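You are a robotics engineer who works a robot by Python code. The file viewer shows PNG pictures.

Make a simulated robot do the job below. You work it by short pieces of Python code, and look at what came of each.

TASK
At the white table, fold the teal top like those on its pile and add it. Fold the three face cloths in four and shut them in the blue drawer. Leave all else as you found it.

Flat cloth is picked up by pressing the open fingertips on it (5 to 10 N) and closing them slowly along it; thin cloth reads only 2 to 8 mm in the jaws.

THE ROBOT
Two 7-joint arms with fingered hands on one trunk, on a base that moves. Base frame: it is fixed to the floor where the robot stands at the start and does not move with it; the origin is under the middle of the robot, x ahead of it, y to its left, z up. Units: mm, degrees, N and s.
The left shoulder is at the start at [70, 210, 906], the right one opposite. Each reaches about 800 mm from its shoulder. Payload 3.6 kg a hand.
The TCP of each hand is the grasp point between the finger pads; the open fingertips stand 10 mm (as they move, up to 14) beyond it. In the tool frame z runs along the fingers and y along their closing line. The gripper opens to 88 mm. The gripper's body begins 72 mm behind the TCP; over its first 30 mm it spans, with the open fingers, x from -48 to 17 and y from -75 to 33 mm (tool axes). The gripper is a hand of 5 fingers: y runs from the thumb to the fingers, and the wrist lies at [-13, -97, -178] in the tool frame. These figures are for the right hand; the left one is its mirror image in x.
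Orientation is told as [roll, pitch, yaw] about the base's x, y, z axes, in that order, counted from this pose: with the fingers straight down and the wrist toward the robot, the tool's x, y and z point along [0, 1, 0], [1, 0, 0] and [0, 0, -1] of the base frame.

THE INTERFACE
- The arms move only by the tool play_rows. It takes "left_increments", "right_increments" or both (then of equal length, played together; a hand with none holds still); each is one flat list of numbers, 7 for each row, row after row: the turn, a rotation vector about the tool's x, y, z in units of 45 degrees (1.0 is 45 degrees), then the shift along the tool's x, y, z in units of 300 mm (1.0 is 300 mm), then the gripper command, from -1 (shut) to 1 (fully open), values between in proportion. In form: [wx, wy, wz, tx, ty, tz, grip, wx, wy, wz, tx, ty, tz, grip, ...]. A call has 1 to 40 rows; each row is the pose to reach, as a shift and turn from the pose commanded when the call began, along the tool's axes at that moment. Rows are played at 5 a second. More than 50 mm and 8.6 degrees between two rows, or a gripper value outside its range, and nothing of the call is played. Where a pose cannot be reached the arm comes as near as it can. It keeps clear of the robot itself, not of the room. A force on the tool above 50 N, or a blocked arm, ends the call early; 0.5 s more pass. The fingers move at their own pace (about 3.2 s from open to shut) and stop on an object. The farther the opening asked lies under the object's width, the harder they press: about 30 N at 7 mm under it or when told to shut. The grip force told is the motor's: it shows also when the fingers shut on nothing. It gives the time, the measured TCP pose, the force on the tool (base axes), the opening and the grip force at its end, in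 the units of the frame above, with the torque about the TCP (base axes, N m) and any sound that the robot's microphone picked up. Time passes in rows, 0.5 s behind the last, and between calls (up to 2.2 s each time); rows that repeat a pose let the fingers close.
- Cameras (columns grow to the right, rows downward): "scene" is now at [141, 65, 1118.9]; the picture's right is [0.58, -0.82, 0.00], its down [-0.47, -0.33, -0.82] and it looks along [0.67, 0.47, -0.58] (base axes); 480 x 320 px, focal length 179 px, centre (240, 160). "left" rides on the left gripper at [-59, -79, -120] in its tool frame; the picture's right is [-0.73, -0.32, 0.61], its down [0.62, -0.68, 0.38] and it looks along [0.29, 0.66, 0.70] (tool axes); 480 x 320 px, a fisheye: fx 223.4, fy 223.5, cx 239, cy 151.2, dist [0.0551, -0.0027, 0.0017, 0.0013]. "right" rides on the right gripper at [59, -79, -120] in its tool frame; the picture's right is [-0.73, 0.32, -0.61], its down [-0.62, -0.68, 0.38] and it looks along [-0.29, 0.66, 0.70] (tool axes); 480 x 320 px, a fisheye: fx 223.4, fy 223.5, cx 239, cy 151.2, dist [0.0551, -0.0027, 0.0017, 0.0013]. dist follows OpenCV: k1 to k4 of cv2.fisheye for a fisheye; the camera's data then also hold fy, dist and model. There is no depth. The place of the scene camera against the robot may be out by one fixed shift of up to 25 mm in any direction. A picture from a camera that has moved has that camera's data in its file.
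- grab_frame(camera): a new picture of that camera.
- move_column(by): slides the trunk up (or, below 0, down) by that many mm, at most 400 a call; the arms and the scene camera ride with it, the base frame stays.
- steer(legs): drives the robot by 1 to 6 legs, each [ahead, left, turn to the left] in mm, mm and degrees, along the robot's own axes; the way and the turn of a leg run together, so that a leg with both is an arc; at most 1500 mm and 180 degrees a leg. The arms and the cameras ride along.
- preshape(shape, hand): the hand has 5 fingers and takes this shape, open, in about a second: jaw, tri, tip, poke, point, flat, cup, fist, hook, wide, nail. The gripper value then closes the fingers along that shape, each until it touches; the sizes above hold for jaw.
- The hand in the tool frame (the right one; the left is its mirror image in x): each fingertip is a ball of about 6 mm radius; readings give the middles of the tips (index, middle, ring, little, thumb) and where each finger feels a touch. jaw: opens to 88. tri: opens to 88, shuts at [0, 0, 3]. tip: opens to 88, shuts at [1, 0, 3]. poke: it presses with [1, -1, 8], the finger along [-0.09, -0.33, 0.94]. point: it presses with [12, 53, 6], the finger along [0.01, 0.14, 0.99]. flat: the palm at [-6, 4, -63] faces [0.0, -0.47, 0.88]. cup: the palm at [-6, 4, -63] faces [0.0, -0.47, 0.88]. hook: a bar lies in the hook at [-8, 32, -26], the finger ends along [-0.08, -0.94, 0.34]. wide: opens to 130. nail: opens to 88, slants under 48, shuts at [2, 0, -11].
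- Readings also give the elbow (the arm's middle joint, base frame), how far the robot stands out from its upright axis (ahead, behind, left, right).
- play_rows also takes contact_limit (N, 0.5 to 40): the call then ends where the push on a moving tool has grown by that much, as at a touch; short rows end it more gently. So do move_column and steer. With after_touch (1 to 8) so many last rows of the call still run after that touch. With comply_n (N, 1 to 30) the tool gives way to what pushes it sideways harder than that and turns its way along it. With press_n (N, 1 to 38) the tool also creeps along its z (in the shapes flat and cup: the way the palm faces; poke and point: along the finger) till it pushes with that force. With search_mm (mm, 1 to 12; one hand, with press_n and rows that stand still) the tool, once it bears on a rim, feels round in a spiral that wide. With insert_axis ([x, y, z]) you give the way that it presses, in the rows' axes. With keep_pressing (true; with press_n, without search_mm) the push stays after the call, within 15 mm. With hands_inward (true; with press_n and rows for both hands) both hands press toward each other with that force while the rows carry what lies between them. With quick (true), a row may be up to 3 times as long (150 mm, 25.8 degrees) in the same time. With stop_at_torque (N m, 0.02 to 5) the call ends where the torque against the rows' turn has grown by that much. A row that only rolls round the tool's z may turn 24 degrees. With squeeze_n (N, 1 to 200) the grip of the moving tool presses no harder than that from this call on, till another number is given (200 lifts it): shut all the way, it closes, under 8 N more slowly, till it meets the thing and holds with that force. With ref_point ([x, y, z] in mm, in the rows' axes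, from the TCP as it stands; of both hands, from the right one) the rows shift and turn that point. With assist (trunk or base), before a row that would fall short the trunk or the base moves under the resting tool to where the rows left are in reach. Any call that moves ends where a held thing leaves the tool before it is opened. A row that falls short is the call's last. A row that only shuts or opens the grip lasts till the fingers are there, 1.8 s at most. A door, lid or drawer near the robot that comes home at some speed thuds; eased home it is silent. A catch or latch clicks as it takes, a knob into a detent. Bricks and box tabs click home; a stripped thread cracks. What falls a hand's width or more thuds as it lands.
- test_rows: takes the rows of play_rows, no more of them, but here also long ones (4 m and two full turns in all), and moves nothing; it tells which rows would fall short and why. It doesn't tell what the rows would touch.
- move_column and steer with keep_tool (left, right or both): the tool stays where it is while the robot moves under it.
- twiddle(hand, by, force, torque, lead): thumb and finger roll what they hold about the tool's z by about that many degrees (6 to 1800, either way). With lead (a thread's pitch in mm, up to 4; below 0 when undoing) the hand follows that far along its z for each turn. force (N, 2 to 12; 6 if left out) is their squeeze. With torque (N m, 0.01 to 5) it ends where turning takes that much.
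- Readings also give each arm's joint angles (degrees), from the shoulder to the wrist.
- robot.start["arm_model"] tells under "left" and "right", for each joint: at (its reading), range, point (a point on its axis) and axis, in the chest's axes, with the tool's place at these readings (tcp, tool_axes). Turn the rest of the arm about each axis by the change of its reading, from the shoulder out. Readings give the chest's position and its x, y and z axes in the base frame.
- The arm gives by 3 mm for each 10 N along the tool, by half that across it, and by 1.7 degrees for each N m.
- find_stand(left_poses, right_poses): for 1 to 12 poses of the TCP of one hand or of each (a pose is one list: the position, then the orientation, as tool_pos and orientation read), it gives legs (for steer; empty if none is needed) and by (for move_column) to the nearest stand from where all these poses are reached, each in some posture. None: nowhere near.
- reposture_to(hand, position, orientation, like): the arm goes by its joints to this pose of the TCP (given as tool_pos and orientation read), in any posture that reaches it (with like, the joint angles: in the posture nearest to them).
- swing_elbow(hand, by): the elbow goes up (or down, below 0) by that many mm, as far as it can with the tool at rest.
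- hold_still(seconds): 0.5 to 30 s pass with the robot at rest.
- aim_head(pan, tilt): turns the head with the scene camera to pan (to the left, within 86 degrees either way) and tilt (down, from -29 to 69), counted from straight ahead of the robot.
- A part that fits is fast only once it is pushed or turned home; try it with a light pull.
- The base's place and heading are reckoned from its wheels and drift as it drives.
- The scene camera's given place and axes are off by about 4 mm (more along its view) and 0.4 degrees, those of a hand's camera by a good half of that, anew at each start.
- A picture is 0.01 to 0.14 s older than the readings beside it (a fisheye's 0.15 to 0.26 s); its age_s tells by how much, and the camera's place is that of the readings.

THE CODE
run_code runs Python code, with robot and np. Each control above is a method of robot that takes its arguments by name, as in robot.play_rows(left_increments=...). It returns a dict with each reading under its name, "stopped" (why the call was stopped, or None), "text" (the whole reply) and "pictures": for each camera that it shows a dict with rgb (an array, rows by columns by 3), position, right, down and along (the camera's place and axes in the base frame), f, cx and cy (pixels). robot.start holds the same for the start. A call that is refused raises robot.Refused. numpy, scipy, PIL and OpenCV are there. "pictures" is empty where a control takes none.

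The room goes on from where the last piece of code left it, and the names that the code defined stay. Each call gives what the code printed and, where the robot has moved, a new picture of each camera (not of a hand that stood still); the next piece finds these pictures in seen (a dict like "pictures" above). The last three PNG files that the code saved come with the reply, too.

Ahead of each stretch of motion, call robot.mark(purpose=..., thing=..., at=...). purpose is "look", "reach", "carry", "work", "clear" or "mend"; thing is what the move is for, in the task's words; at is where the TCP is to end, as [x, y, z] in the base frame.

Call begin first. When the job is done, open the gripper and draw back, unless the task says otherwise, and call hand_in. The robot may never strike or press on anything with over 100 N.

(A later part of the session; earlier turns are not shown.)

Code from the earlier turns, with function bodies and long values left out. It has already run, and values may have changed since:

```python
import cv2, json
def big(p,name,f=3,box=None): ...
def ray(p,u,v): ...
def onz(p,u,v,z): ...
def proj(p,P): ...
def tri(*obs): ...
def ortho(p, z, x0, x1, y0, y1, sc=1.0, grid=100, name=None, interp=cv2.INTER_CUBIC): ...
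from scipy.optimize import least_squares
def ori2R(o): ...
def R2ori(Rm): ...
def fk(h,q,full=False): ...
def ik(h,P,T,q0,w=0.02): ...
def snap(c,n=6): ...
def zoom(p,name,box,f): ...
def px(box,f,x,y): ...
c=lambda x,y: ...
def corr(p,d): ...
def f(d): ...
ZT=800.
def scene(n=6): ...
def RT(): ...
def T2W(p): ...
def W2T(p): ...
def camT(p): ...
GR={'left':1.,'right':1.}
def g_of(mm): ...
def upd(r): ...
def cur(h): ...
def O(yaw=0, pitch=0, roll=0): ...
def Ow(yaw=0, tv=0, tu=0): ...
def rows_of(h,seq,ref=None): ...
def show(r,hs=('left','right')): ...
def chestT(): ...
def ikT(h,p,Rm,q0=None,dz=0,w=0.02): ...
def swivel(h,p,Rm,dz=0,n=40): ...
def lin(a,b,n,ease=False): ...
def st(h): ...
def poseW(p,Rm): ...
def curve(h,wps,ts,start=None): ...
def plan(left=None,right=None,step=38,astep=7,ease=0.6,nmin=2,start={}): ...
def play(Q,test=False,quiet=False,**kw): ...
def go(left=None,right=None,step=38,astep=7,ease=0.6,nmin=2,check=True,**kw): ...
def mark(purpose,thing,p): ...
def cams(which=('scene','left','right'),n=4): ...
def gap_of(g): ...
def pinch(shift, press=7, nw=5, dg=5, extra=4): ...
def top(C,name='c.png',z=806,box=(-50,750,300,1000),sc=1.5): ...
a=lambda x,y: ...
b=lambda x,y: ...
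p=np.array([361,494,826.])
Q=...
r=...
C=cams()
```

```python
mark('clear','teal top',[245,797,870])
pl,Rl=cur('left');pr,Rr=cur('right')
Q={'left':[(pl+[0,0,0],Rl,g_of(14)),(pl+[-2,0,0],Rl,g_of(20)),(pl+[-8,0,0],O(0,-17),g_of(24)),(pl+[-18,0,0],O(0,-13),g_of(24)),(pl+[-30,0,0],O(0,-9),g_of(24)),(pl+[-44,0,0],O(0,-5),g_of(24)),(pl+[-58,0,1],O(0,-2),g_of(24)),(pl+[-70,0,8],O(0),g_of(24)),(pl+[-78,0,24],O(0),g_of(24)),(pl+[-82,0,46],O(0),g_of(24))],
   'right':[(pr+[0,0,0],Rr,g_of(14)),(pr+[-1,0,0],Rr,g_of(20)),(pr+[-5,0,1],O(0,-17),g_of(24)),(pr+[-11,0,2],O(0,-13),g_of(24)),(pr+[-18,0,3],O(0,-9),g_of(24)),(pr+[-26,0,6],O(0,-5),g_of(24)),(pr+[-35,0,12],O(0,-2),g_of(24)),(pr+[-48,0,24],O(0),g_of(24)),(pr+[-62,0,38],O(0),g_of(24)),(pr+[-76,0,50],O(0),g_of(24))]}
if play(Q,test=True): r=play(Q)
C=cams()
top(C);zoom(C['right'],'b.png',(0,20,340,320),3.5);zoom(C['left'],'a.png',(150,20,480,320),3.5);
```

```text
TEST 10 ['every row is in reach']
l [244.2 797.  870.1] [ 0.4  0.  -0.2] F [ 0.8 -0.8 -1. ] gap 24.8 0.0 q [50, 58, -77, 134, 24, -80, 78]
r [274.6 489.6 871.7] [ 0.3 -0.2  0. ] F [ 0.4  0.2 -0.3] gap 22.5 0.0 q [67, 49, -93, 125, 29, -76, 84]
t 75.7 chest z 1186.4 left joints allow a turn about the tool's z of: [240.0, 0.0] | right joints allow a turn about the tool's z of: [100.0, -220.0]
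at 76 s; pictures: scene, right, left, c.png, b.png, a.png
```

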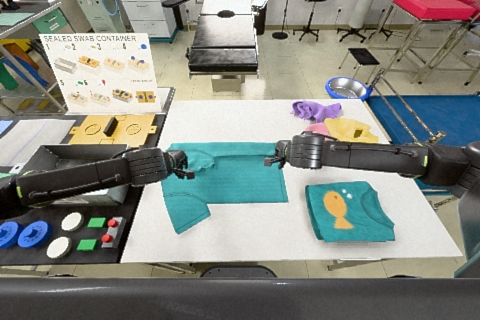

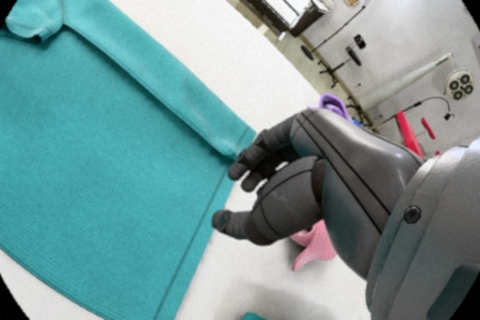

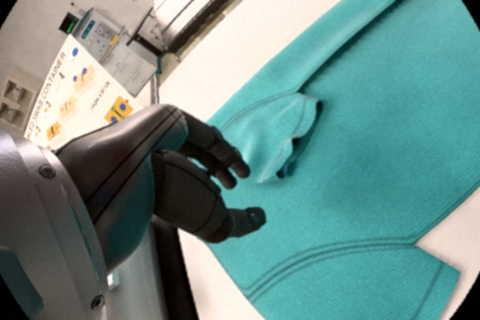

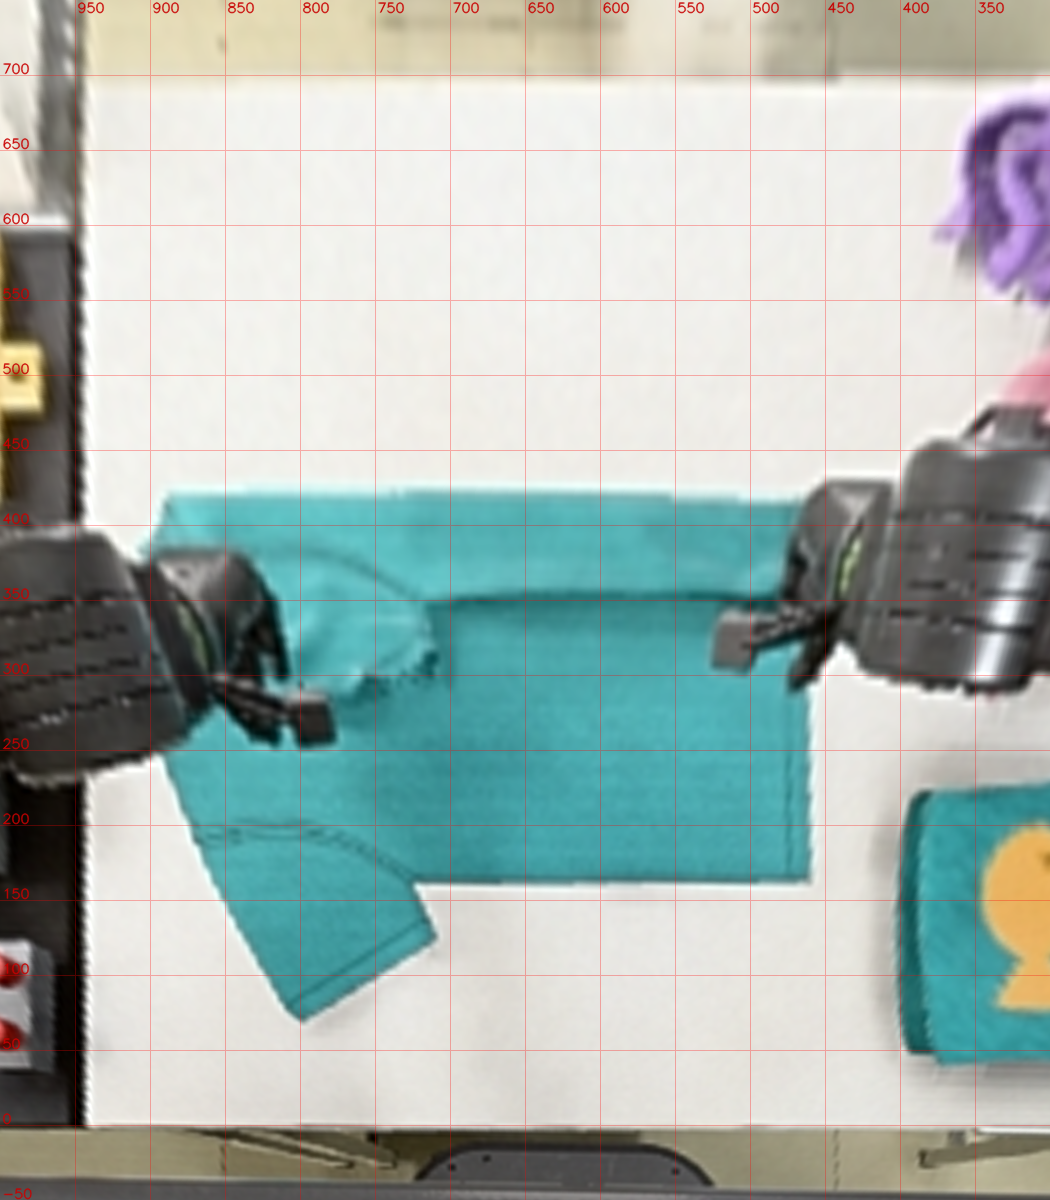

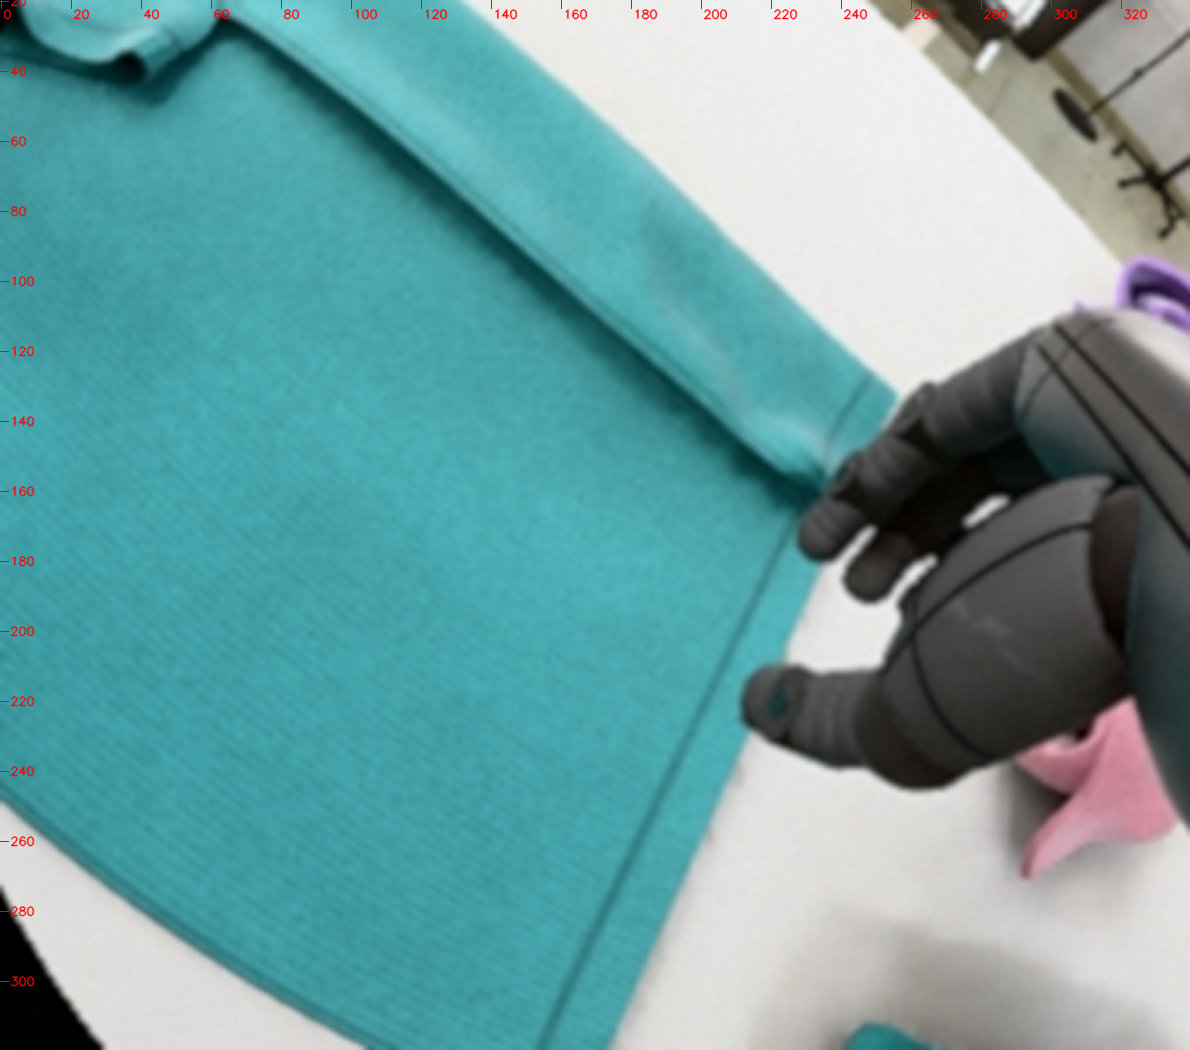

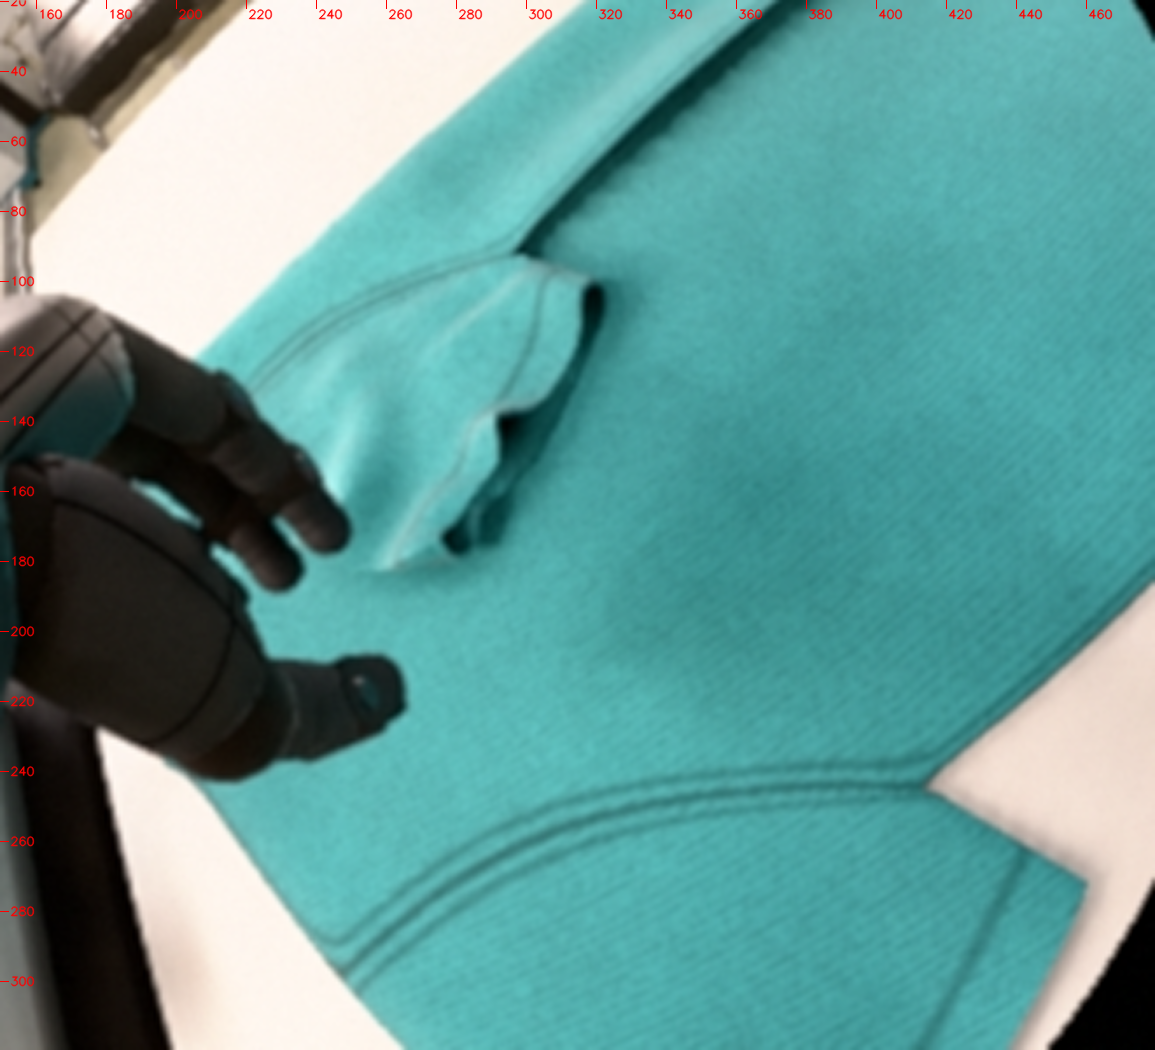

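```python
mark('reach','teal top',[114,797,870])
r=upd(robot.steer(legs=[[-130,0,0]]));show(r)
def register(verbose=True):
    # re-fix the table frame from the table's front, back and left edges in the scene picture
    p=camT(scene(6));sc=1.0
    def prof(P0,P1,nrm,n=40,w=22):
        out=[]
        for t in np.linspace(0,1,n):
            c=np.array(P0)*(1-t)+np.array(P1)*t;ds=np.arange(-w,w+.1,.5)
            pts=np.c_[c+np.outer(ds,nrm),np.full(len(ds),ZT)]
            uv=proj(p,pts).astype(np.float32)
            im=cv2.remap(p['rgb'].astype(np.float32),uv[None,:,0],uv[None,:,1],cv2.INTER_LINEAR)[0]
            g=im.min(1);ins=g[:10].mean();o_=g[-24:-8].mean()
            if ins<170 or g[:10].std()>5 or ins-o_<35: continue
            th=ins-0.5*min(ins-o_,ins-g.min());k=np.argmax(g<th)
            if k<3: continue
            out.append((*c,ds[k-1]+.5*(g[k-1]-th)/(g[k-1]-g[k])))
        return np.array(out).reshape(-1,3)
    E={'front':prof((0,30),(0,915),(-1,0)),'back':prof((700,30),(700,915),(1,0)),'left':prof((30,945),(570,945),(0,1)),'right':prof((30,0),(650,0),(0,-1))}
    if verbose: print({k:(len(v),np.round(np.median(v[:,2]),1) if len(v) else None) for k,v in E.items()})
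    def f(x):
        res=[]
        for k,sg,ax in (('front',-1,0),('back',1,0),('left',1,1),('right',-1,1)):
            e=E[k]
            if len(e): res.append(sg*e[:,2]-((x[0]-x[2]*e[:,1]) if ax==0 else (x[1]+x[2]*e[:,0])))
        return np.concatenate(res)
    x=least_squares(f,np.zeros(3),loss='soft_l1',f_scale=1.5).x
    if verbose: print('shift',x[:2],np.degrees(x[2]).round(2))
    return x
x=register()
C=cams()
top(C,box=(-50,750,-50,1000),sc=1.2);ortho(C['left'],804,20,280,660,920,3,grid=20,name='a.png');ortho(C['right'],804,80,340,380,640,3,grid=20,name='b.png');
```

```text
l [116.5 798.4 869.8] [ 0.4  0.1 -0.2] F [ 1.1  0.2 -0.2] gap 24.8 0.0 q [50, 58, -77, 134, 24, -80, 78]
r [146.4 491.2 871.1] [ 0.3  0.  -0.1] F [ 0.1  0.5 -0.3] gap 22.5 0.1 q [67, 49, -93, 125, 29, -76, 84]
t 77.6 chest z 1186.4 
{'front': (35, np.float64(2.8)), 'back': (28, np.float64(6.7)), 'left': (28, np.float64(1.1)), 'right': (30, np.float64(1.9))}
shift [0.1 0.7] -0.13
at 78 s; pictures: scene, right, left, c.png, a.png, b.png
```

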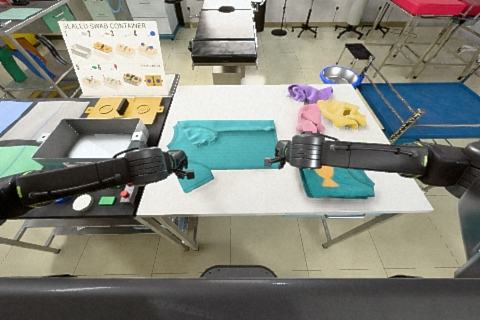

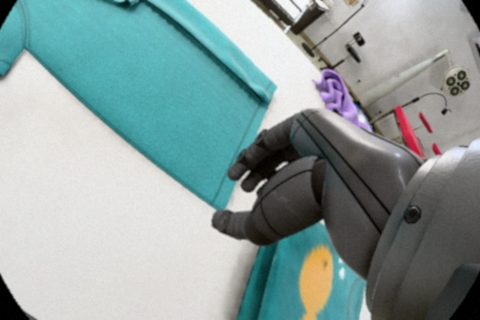

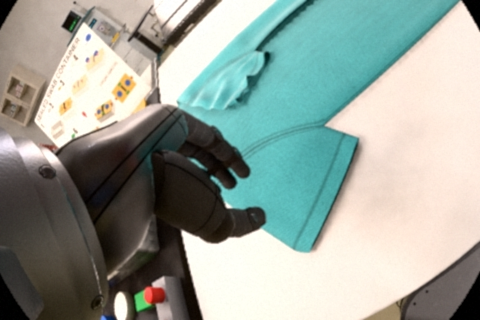

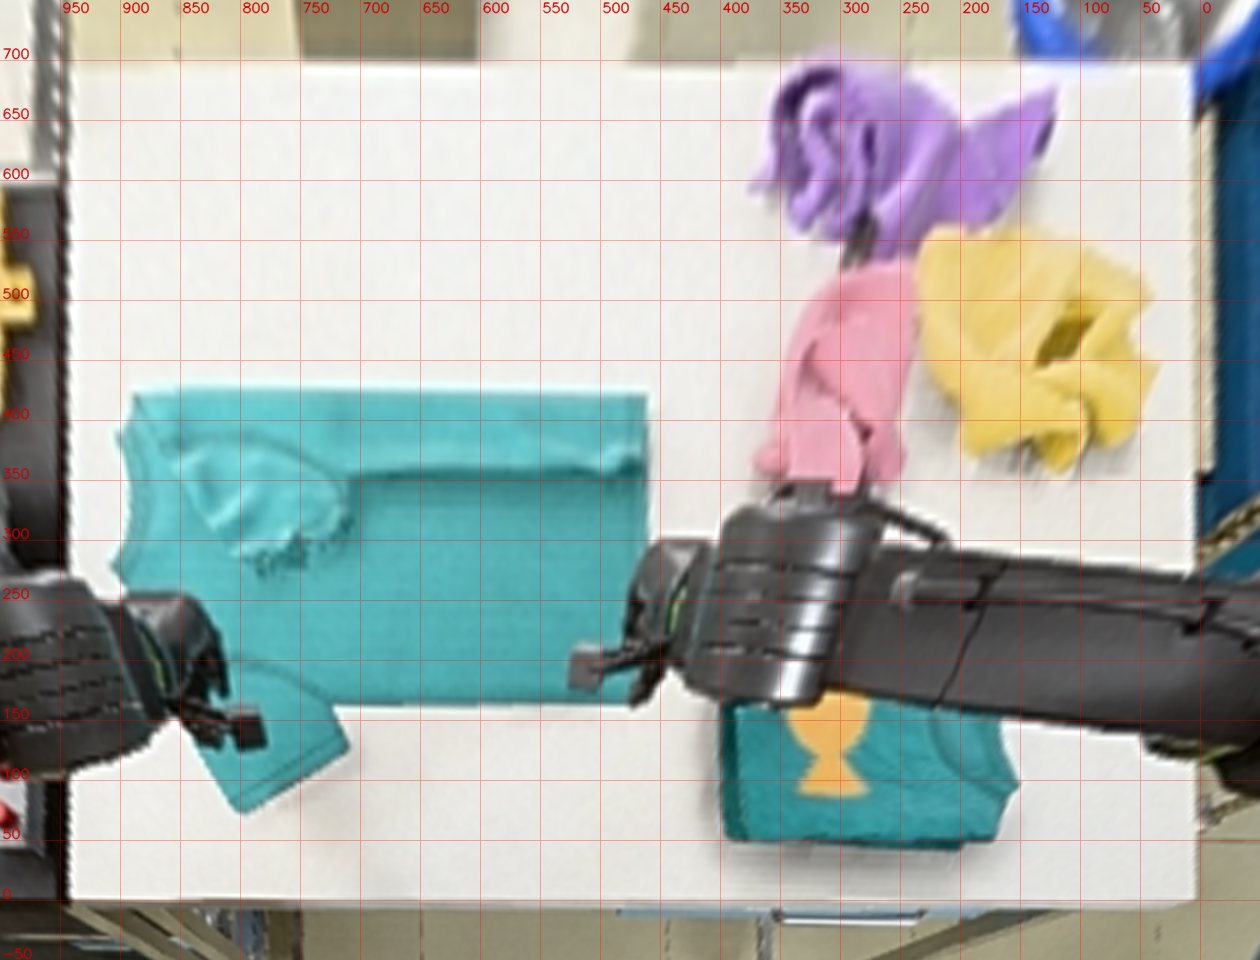

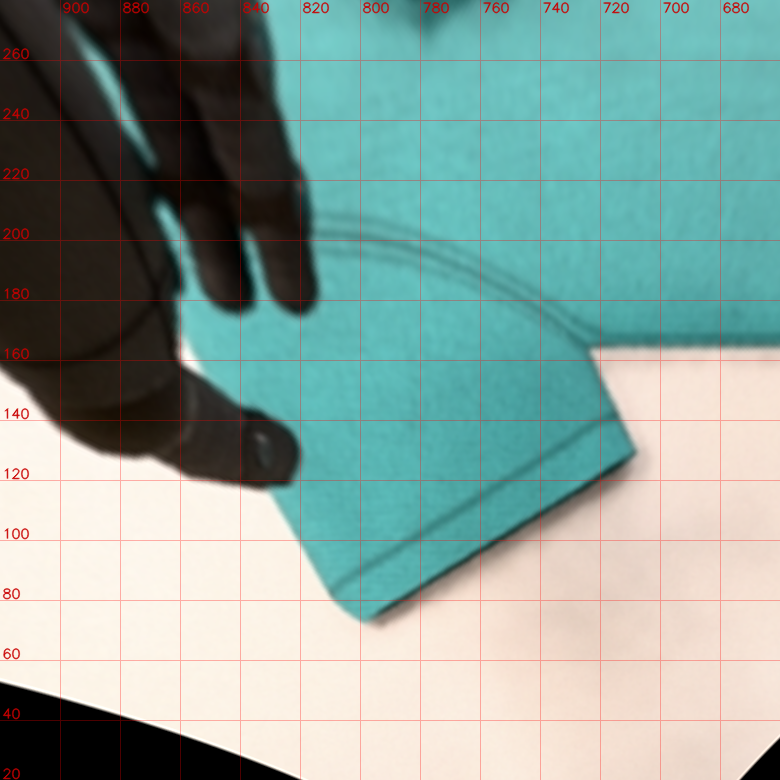

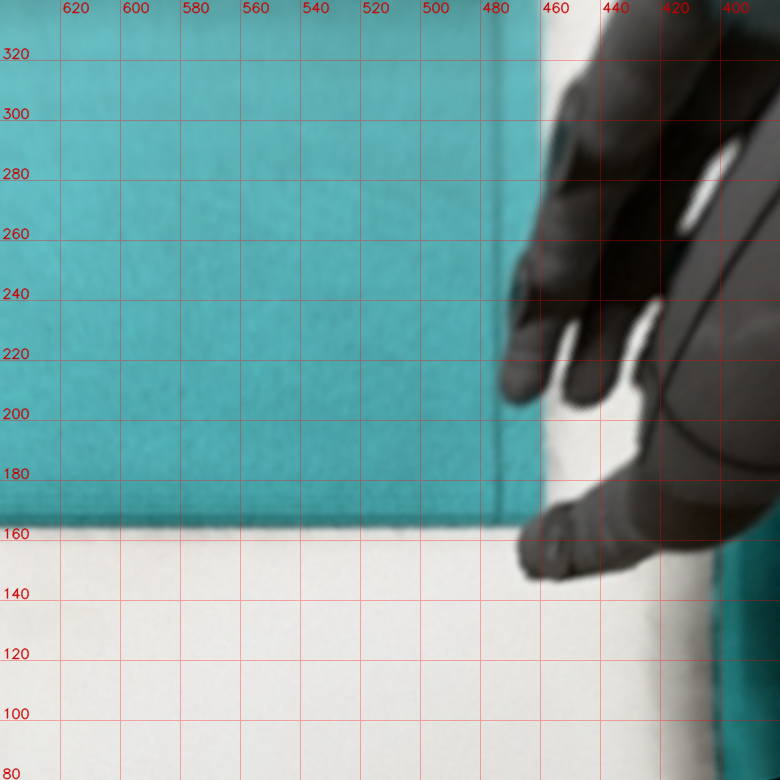

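```python
mark('reach','teal top',[91,793,811])
r=go(left=[([94,794,840],O(0),g_of(26)),([91,793,817],O(0),g_of(26))],right=[([173,485,840],O(0),g_of(24)),([177,484,817],O(0),g_of(24))],step=20)
def close_part(shift,press=5,nw=4,dg=4,to=13,sq=12):
    n=int(max(np.ceil((gap_of(GR[h])-to)/dg) for h in shift));kw={}
    for h,sf in shift.items():
        g0=gap_of(GR[h]);rows=[[0,0,0,0,0,0,GR[h]]]*nw
        for i in range(1,n+2):
            g=g0+(to-g0)*min(i,n)/n;rows.append([0,0,0,0,sf*(g0-g)/2/300,0,g_of(g)])
        kw[h+'_increments']=[float(x) for r_ in rows for x in r_];GR[h]=g_of(to)
    r=upd(robot.play_rows(press_n=press,squeeze_n=sq,**kw));show(r,shift.keys())
    for h in shift: print(r[h+'_fingertips'])
    return r
mark('work','teal top',[95,793,811])
r=close_part({'left':.5,'right':.5})
C=cams()
zoom(C['left'],'a.png',(160,100,360,280),5);zoom(C['right'],'b.png',(120,100,320,280),5);
```

```text
TEST 4 ['every row is in reach']
l [ 90.3 793.  817.1] [-0.1  0.  -0.2] F [ 0.6  0.2 -0.3] gap 26.5 0.0 q [42, 57, -81, 132, 13, -76, 83]
r [176.2 484.2 817.4] [ 0.3  0.  -0.1] F [-0.1  0.3 -0.2] gap 22.5 0.1 q [62, 46, -94, 113, 24, -67, 82]
t 79.0 chest z 1186.4 left joints allow a turn about the tool's z of: [260.0, 0.0] | right joints allow a turn about the tool's z of: [110.0, -50.0]
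l [ 93.1 793.4 810.9] [-0.1 -0.2 -0.2] F [0.9 0.1 5.5] gap 8.6 1.5 q [42, 56, -81, 130, 12, -75, 83]
r [179.  484.5 811.3] [ 0.3 -0.3  0. ] F [-1.7 -0.7  9.6] gap 11.5 0.1 q [62, 46, -94, 112, 24, -66, 82]
t 82.3 chest z 1186.5 left joints allow a turn about the tool's z of: [260.0, 0.0] | right joints allow a turn about the tool's z of: [120.0, -50.0]
[[-5.1, 8.9, 2.3], [9.6, 9.5, 3.0], [23.2, 6.2, 0.2], [36.0, 7.7, -10.1], [0.3, -8.4, 1.8]]
[[5.6, 11.1, 3.8], [-8.6, 11.2, 3.2], [-22.9, 13.1, 0.1], [-36.5, 14.9, -10.3], [0.8, -14.5, 3.5]]
at 82 s; pictures: scene, right, left, a.png, b.png
```

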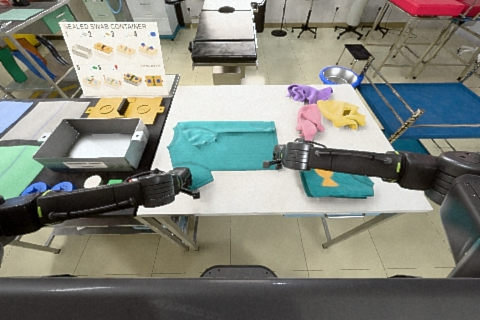

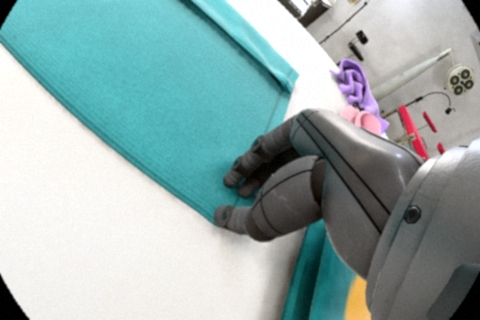

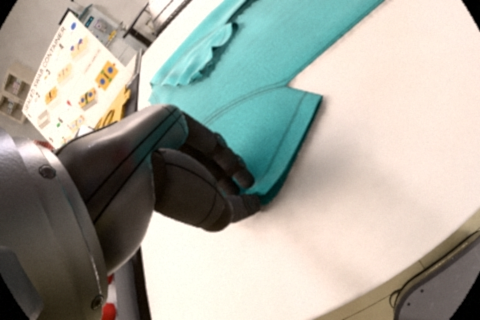

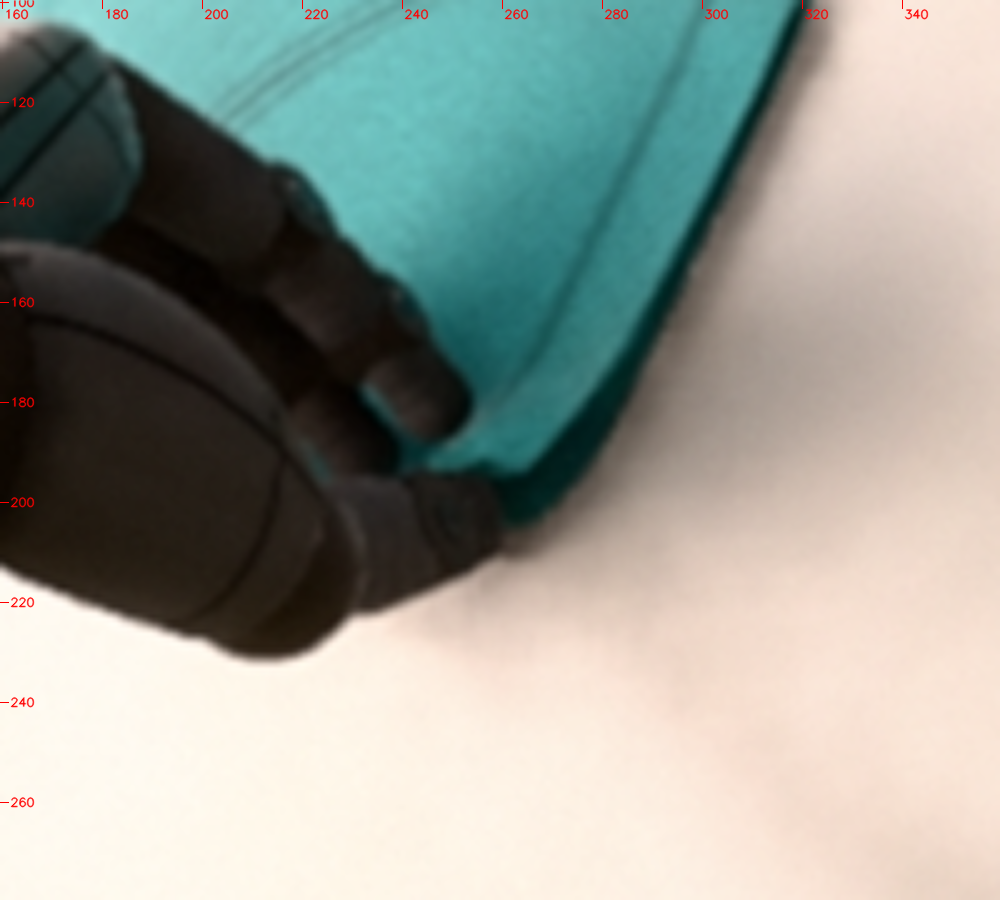

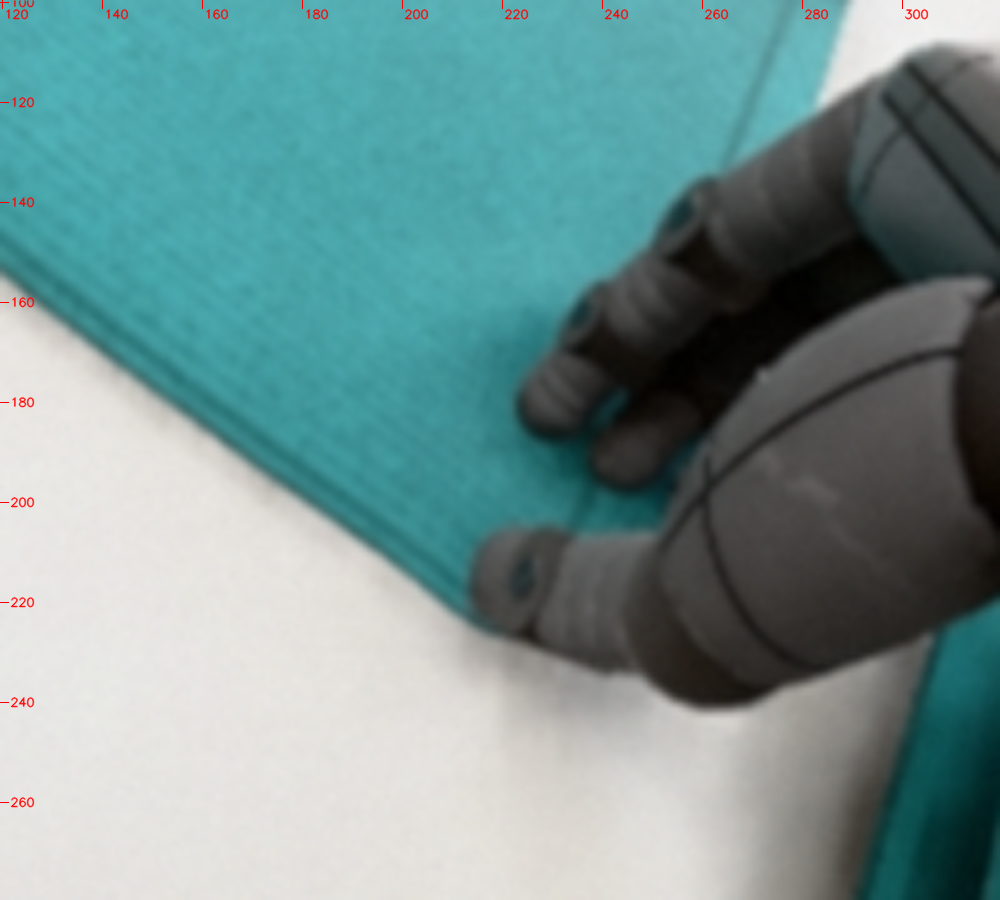

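```python
def shut_lift(hs,lift=(2,6,13,22),sq=12,nw=4,dy={}):
    kw={}
    for h in hs:
        d=dy.get(h,0)
        rows=[[0,0,0,0,d*min(1,(i+1)/2)/300,0,-1] for i in range(nw)]+[[0,0,0,0,d/300,-z/300,-1] for z in lift];kw[h+'_increments']=[float(x) for q in rows for x in q];GR[h]=-1.
    r=upd(robot.play_rows(squeeze_n=sq,**kw));show(r,hs)
    for h in hs: print(r[h+'_fingertips'])
    return r
r=shut_lift(['left','right'],dy={'left':2,'right':3})
C=cams()
zoom(C['left'],'a.png',(160,100,360,280),5);zoom(C['right'],'b.png',(120,100,320,280),5);top(C)
```

```text
l [ 96.2 792.9 829.8] [-0.1  0.  -0.2] F [ 0.7  0.8 -0.7] gap 5.6 11.9 q [43, 57, -80, 132, 15, -78, 81]
r [182.1 484.2 829.9] [-0.2 -0.2  0. ] F [-0.1 -0.1 -0.7] gap 0.0 3.1 q [63, 46, -92, 114, 26, -68, 81]
t 85.5 chest z 1186.4 left joints allow a turn about the tool's z of: [250.0, 0.0] | right joints allow a turn about the tool's z of: [120.0, -50.0]
[[-4.7, 8.4, 1.9], [7.8, 5.9, 1.9], [22.3, 3.0, -0.5], [36.0, 5.0, -9.8], [0.6, -3.7, 1.7]]
[[5.7, 3.0, 4.2], [-8.8, 1.5, 2.7], [-23.4, 2.7, 0.7], [-35.6, 3.5, -10.0], [0.4, -3.7, 1.9]]
at 86 s; pictures: scene, right, left, a.png, b.png, c.png
```

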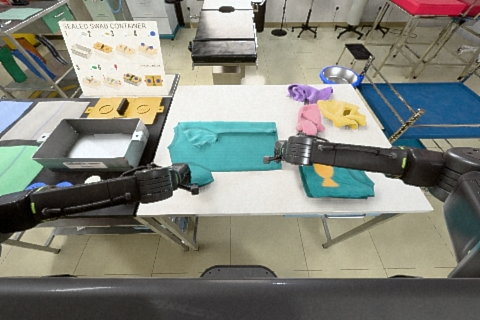

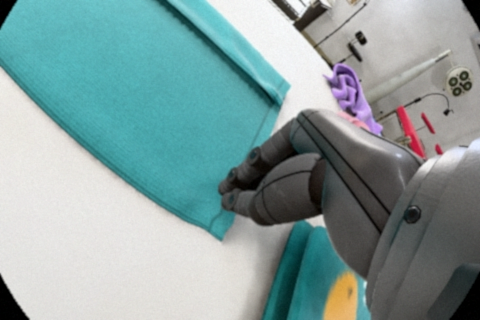

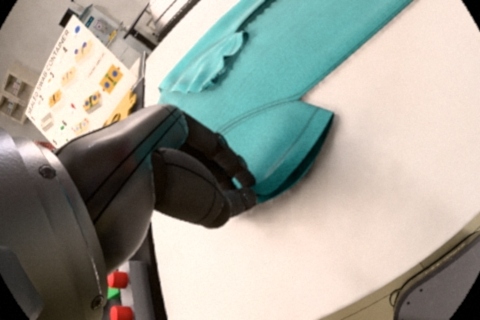

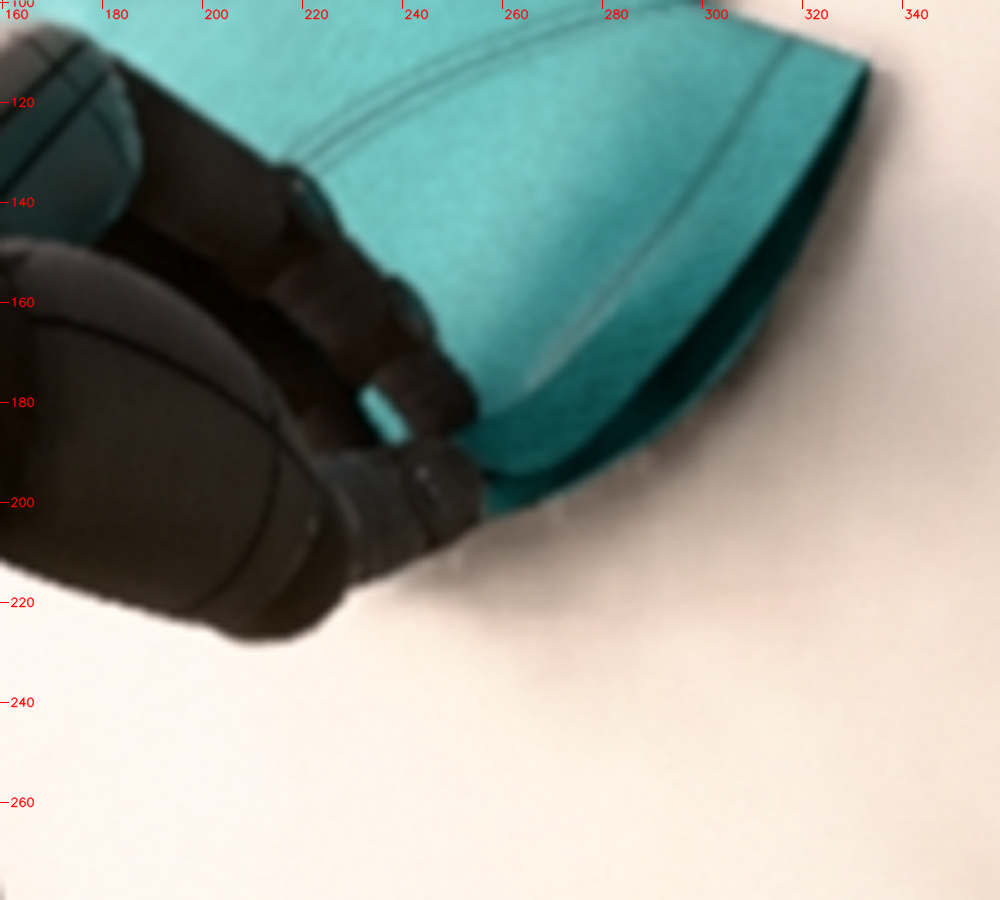

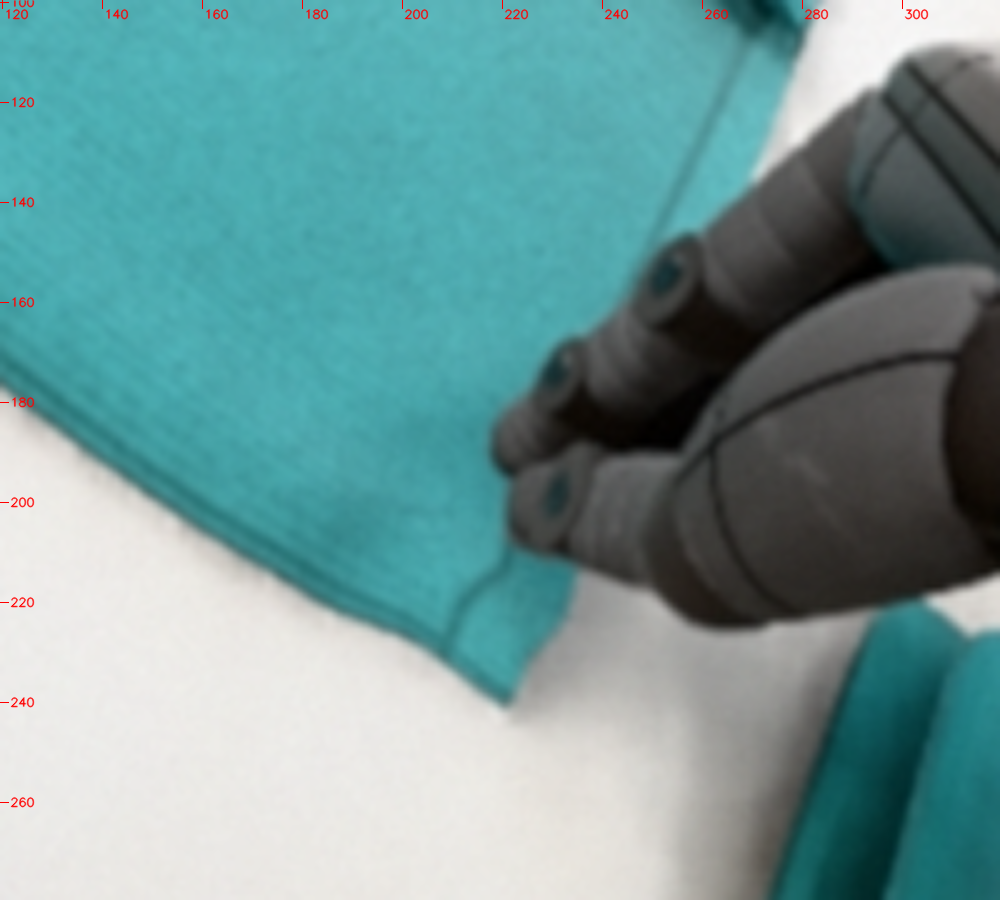

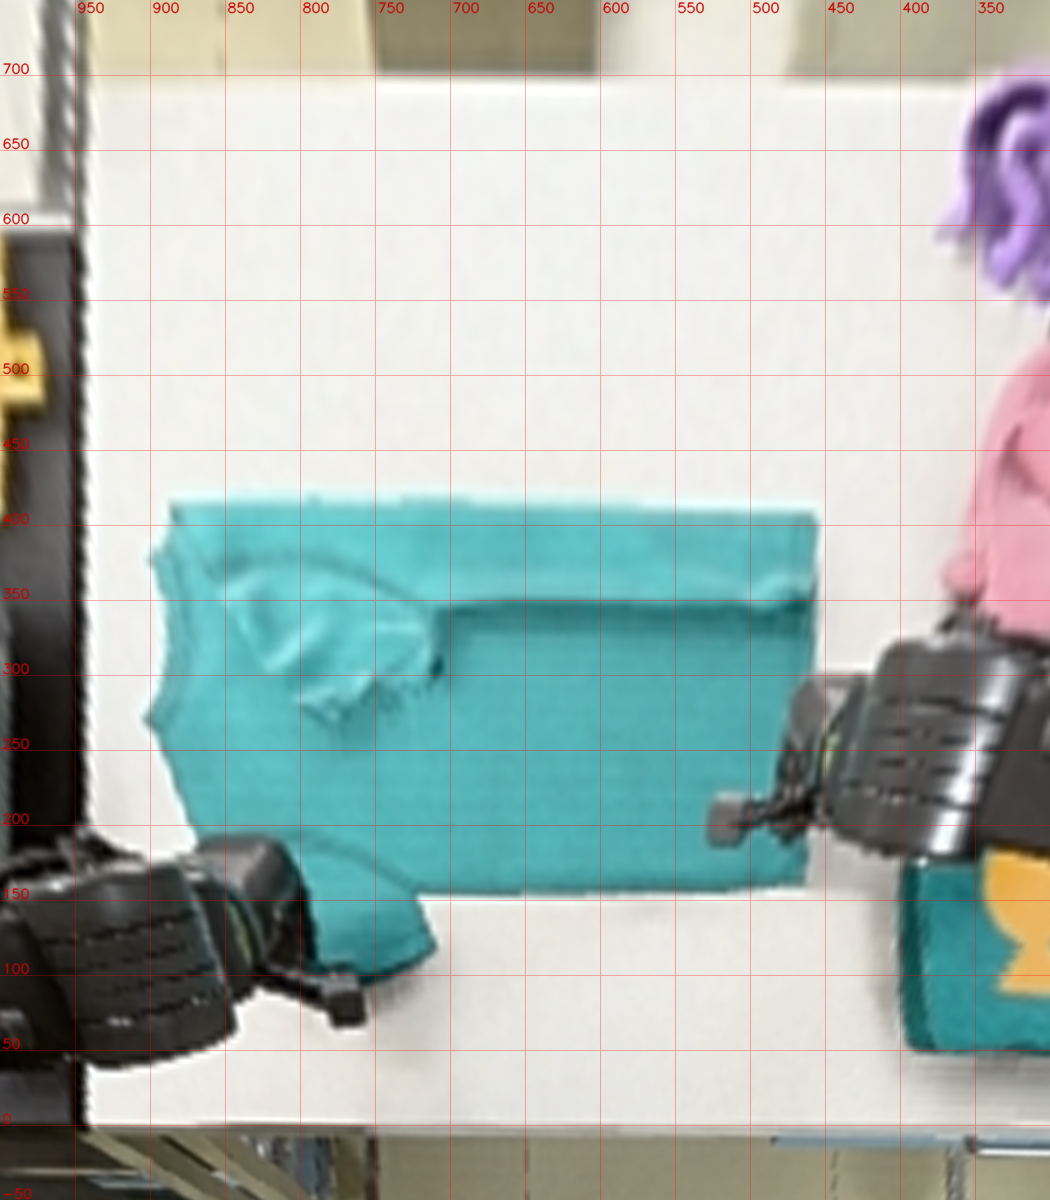

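```python
def mask_teal(im):
    hsv=cv2.cvtColor(im,cv2.COLOR_RGB2HSV);return (hsv[...,0]>75)&(hsv[...,0]<100)&(hsv[...,1]>70)&(hsv[...,2]>60)
im=ortho(C['right'],804,100,260,440,560,2,grid=0);m=mask_teal(im)
for v in (475,485,495,520,550):
    col=m[:,int((560-v)*2)];print(v,260-np.where(col)[0].max()/2)
mark('mend','teal top',[186,486,811])
pr,_=cur('right')
Q={'right':[(pr+[1,0,0],O(0),g_of(14)),(pr+[2,1,-1],O(0),g_of(22)),(pr+[3,1,-3],O(0),g_of(30)),([186,486,823],O(0),g_of(36)),([186,486,819],O(0),g_of(36)),([186,486,817],O(0),g_of(36))]}
r=play(Q)
r=close_part({'right':.6},press=6)
C=cams(('right',));zoom(C['right'],'b.png',(120,100,320,280),5);
```

```text
475 160.5
485 160.0
495 158.0
520 156.0
550 155.5
r [186.2 486.  817.3] [ 0.3 -0.1  0. ] F [0.4 0.  0.2] gap 35.3 0.1 q [62, 45, -92, 111, 25, -66, 81]
t 88.0 chest z 1186.4 right joints allow a turn about the tool's z of: [120.0, -50.0]
r [193.4 486.4 810. ] [ 0.4 -0.1  0. ] F [ 0.2 -0.   7.4] gap 10.8 2.8 q [61, 44, -92, 109, 25, -65, 80]
t 90.8 chest z 1186.4 right joints allow a turn about the tool's z of: [20.0, -50.0]
[[4.6, 8.2, 2.0], [-8.1, 9.9, 2.0], [-23.2, 5.7, -0.2], [-36.5, 7.8, -10.3], [1.2, -6.0, 0.9]]
at 91 s; pictures: scene, right, b.png
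```

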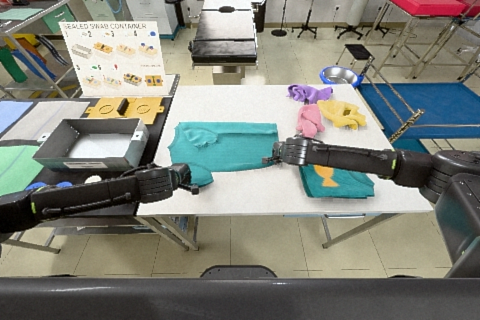

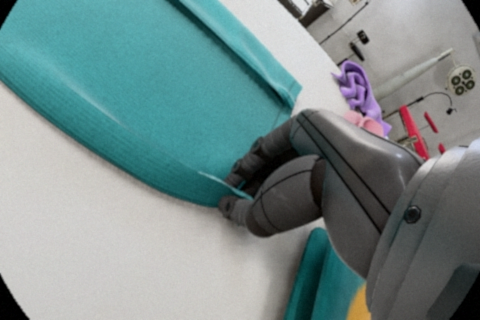

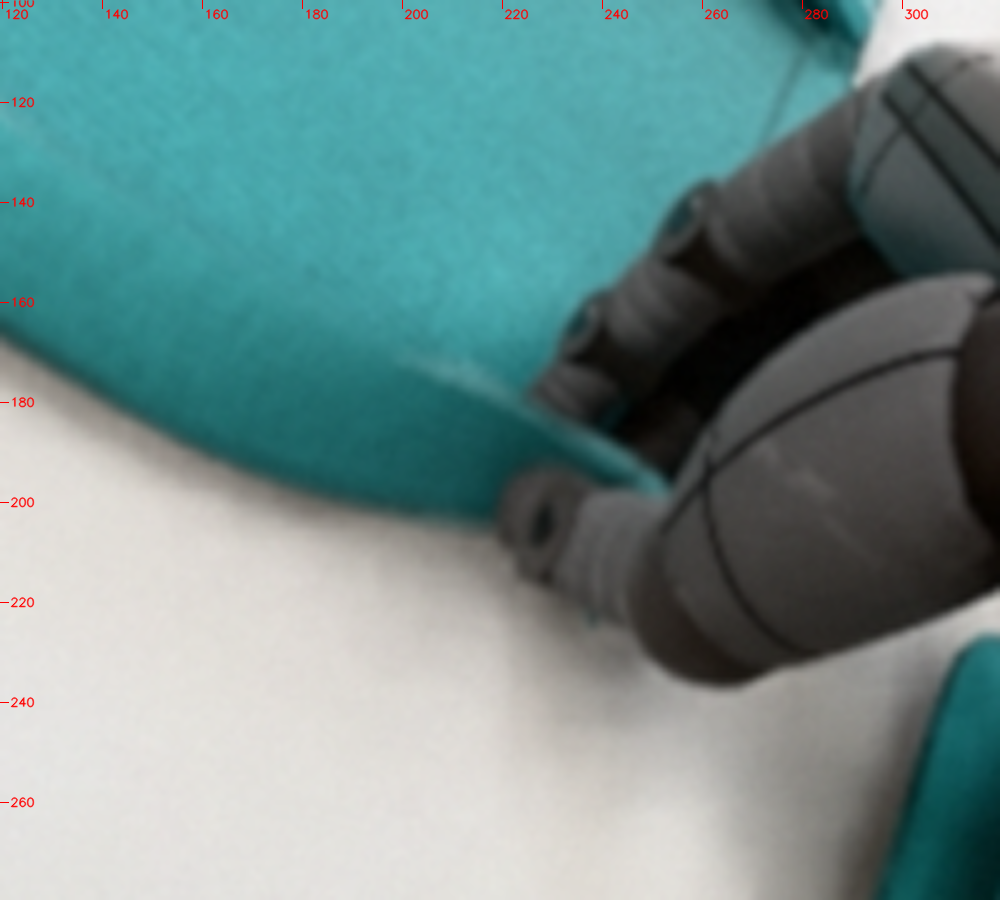

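```python
mark('work','teal top',[198,486,830])
r=shut_lift(['right'],dy={'right':1},nw=3,lift=(2,6,13,22))
C=cams(('right','scene'));zoom(C['right'],'b.png',(120,100,320,280),5);top(C)
```

```text
r [193.6 486.3 829.4] [ 0.3  0.1 -0.1] F [ 0.1 -0.2 -0.7] gap 3.1 12.5 q [63, 45, -91, 111, 28, -67, 79]
t 93.4 chest z 1186.4 right joints allow a turn about the tool's z of: [120.0, -50.0]
[[6.2, 6.6, 2.5], [-8.9, 6.4, 3.2], [-23.7, 1.8, -0.4], [-34.5, 4.3, -10.6], [1.0, -5.8, 1.8]]
at 94 s; pictures: scene, right, b.png, c.png
```

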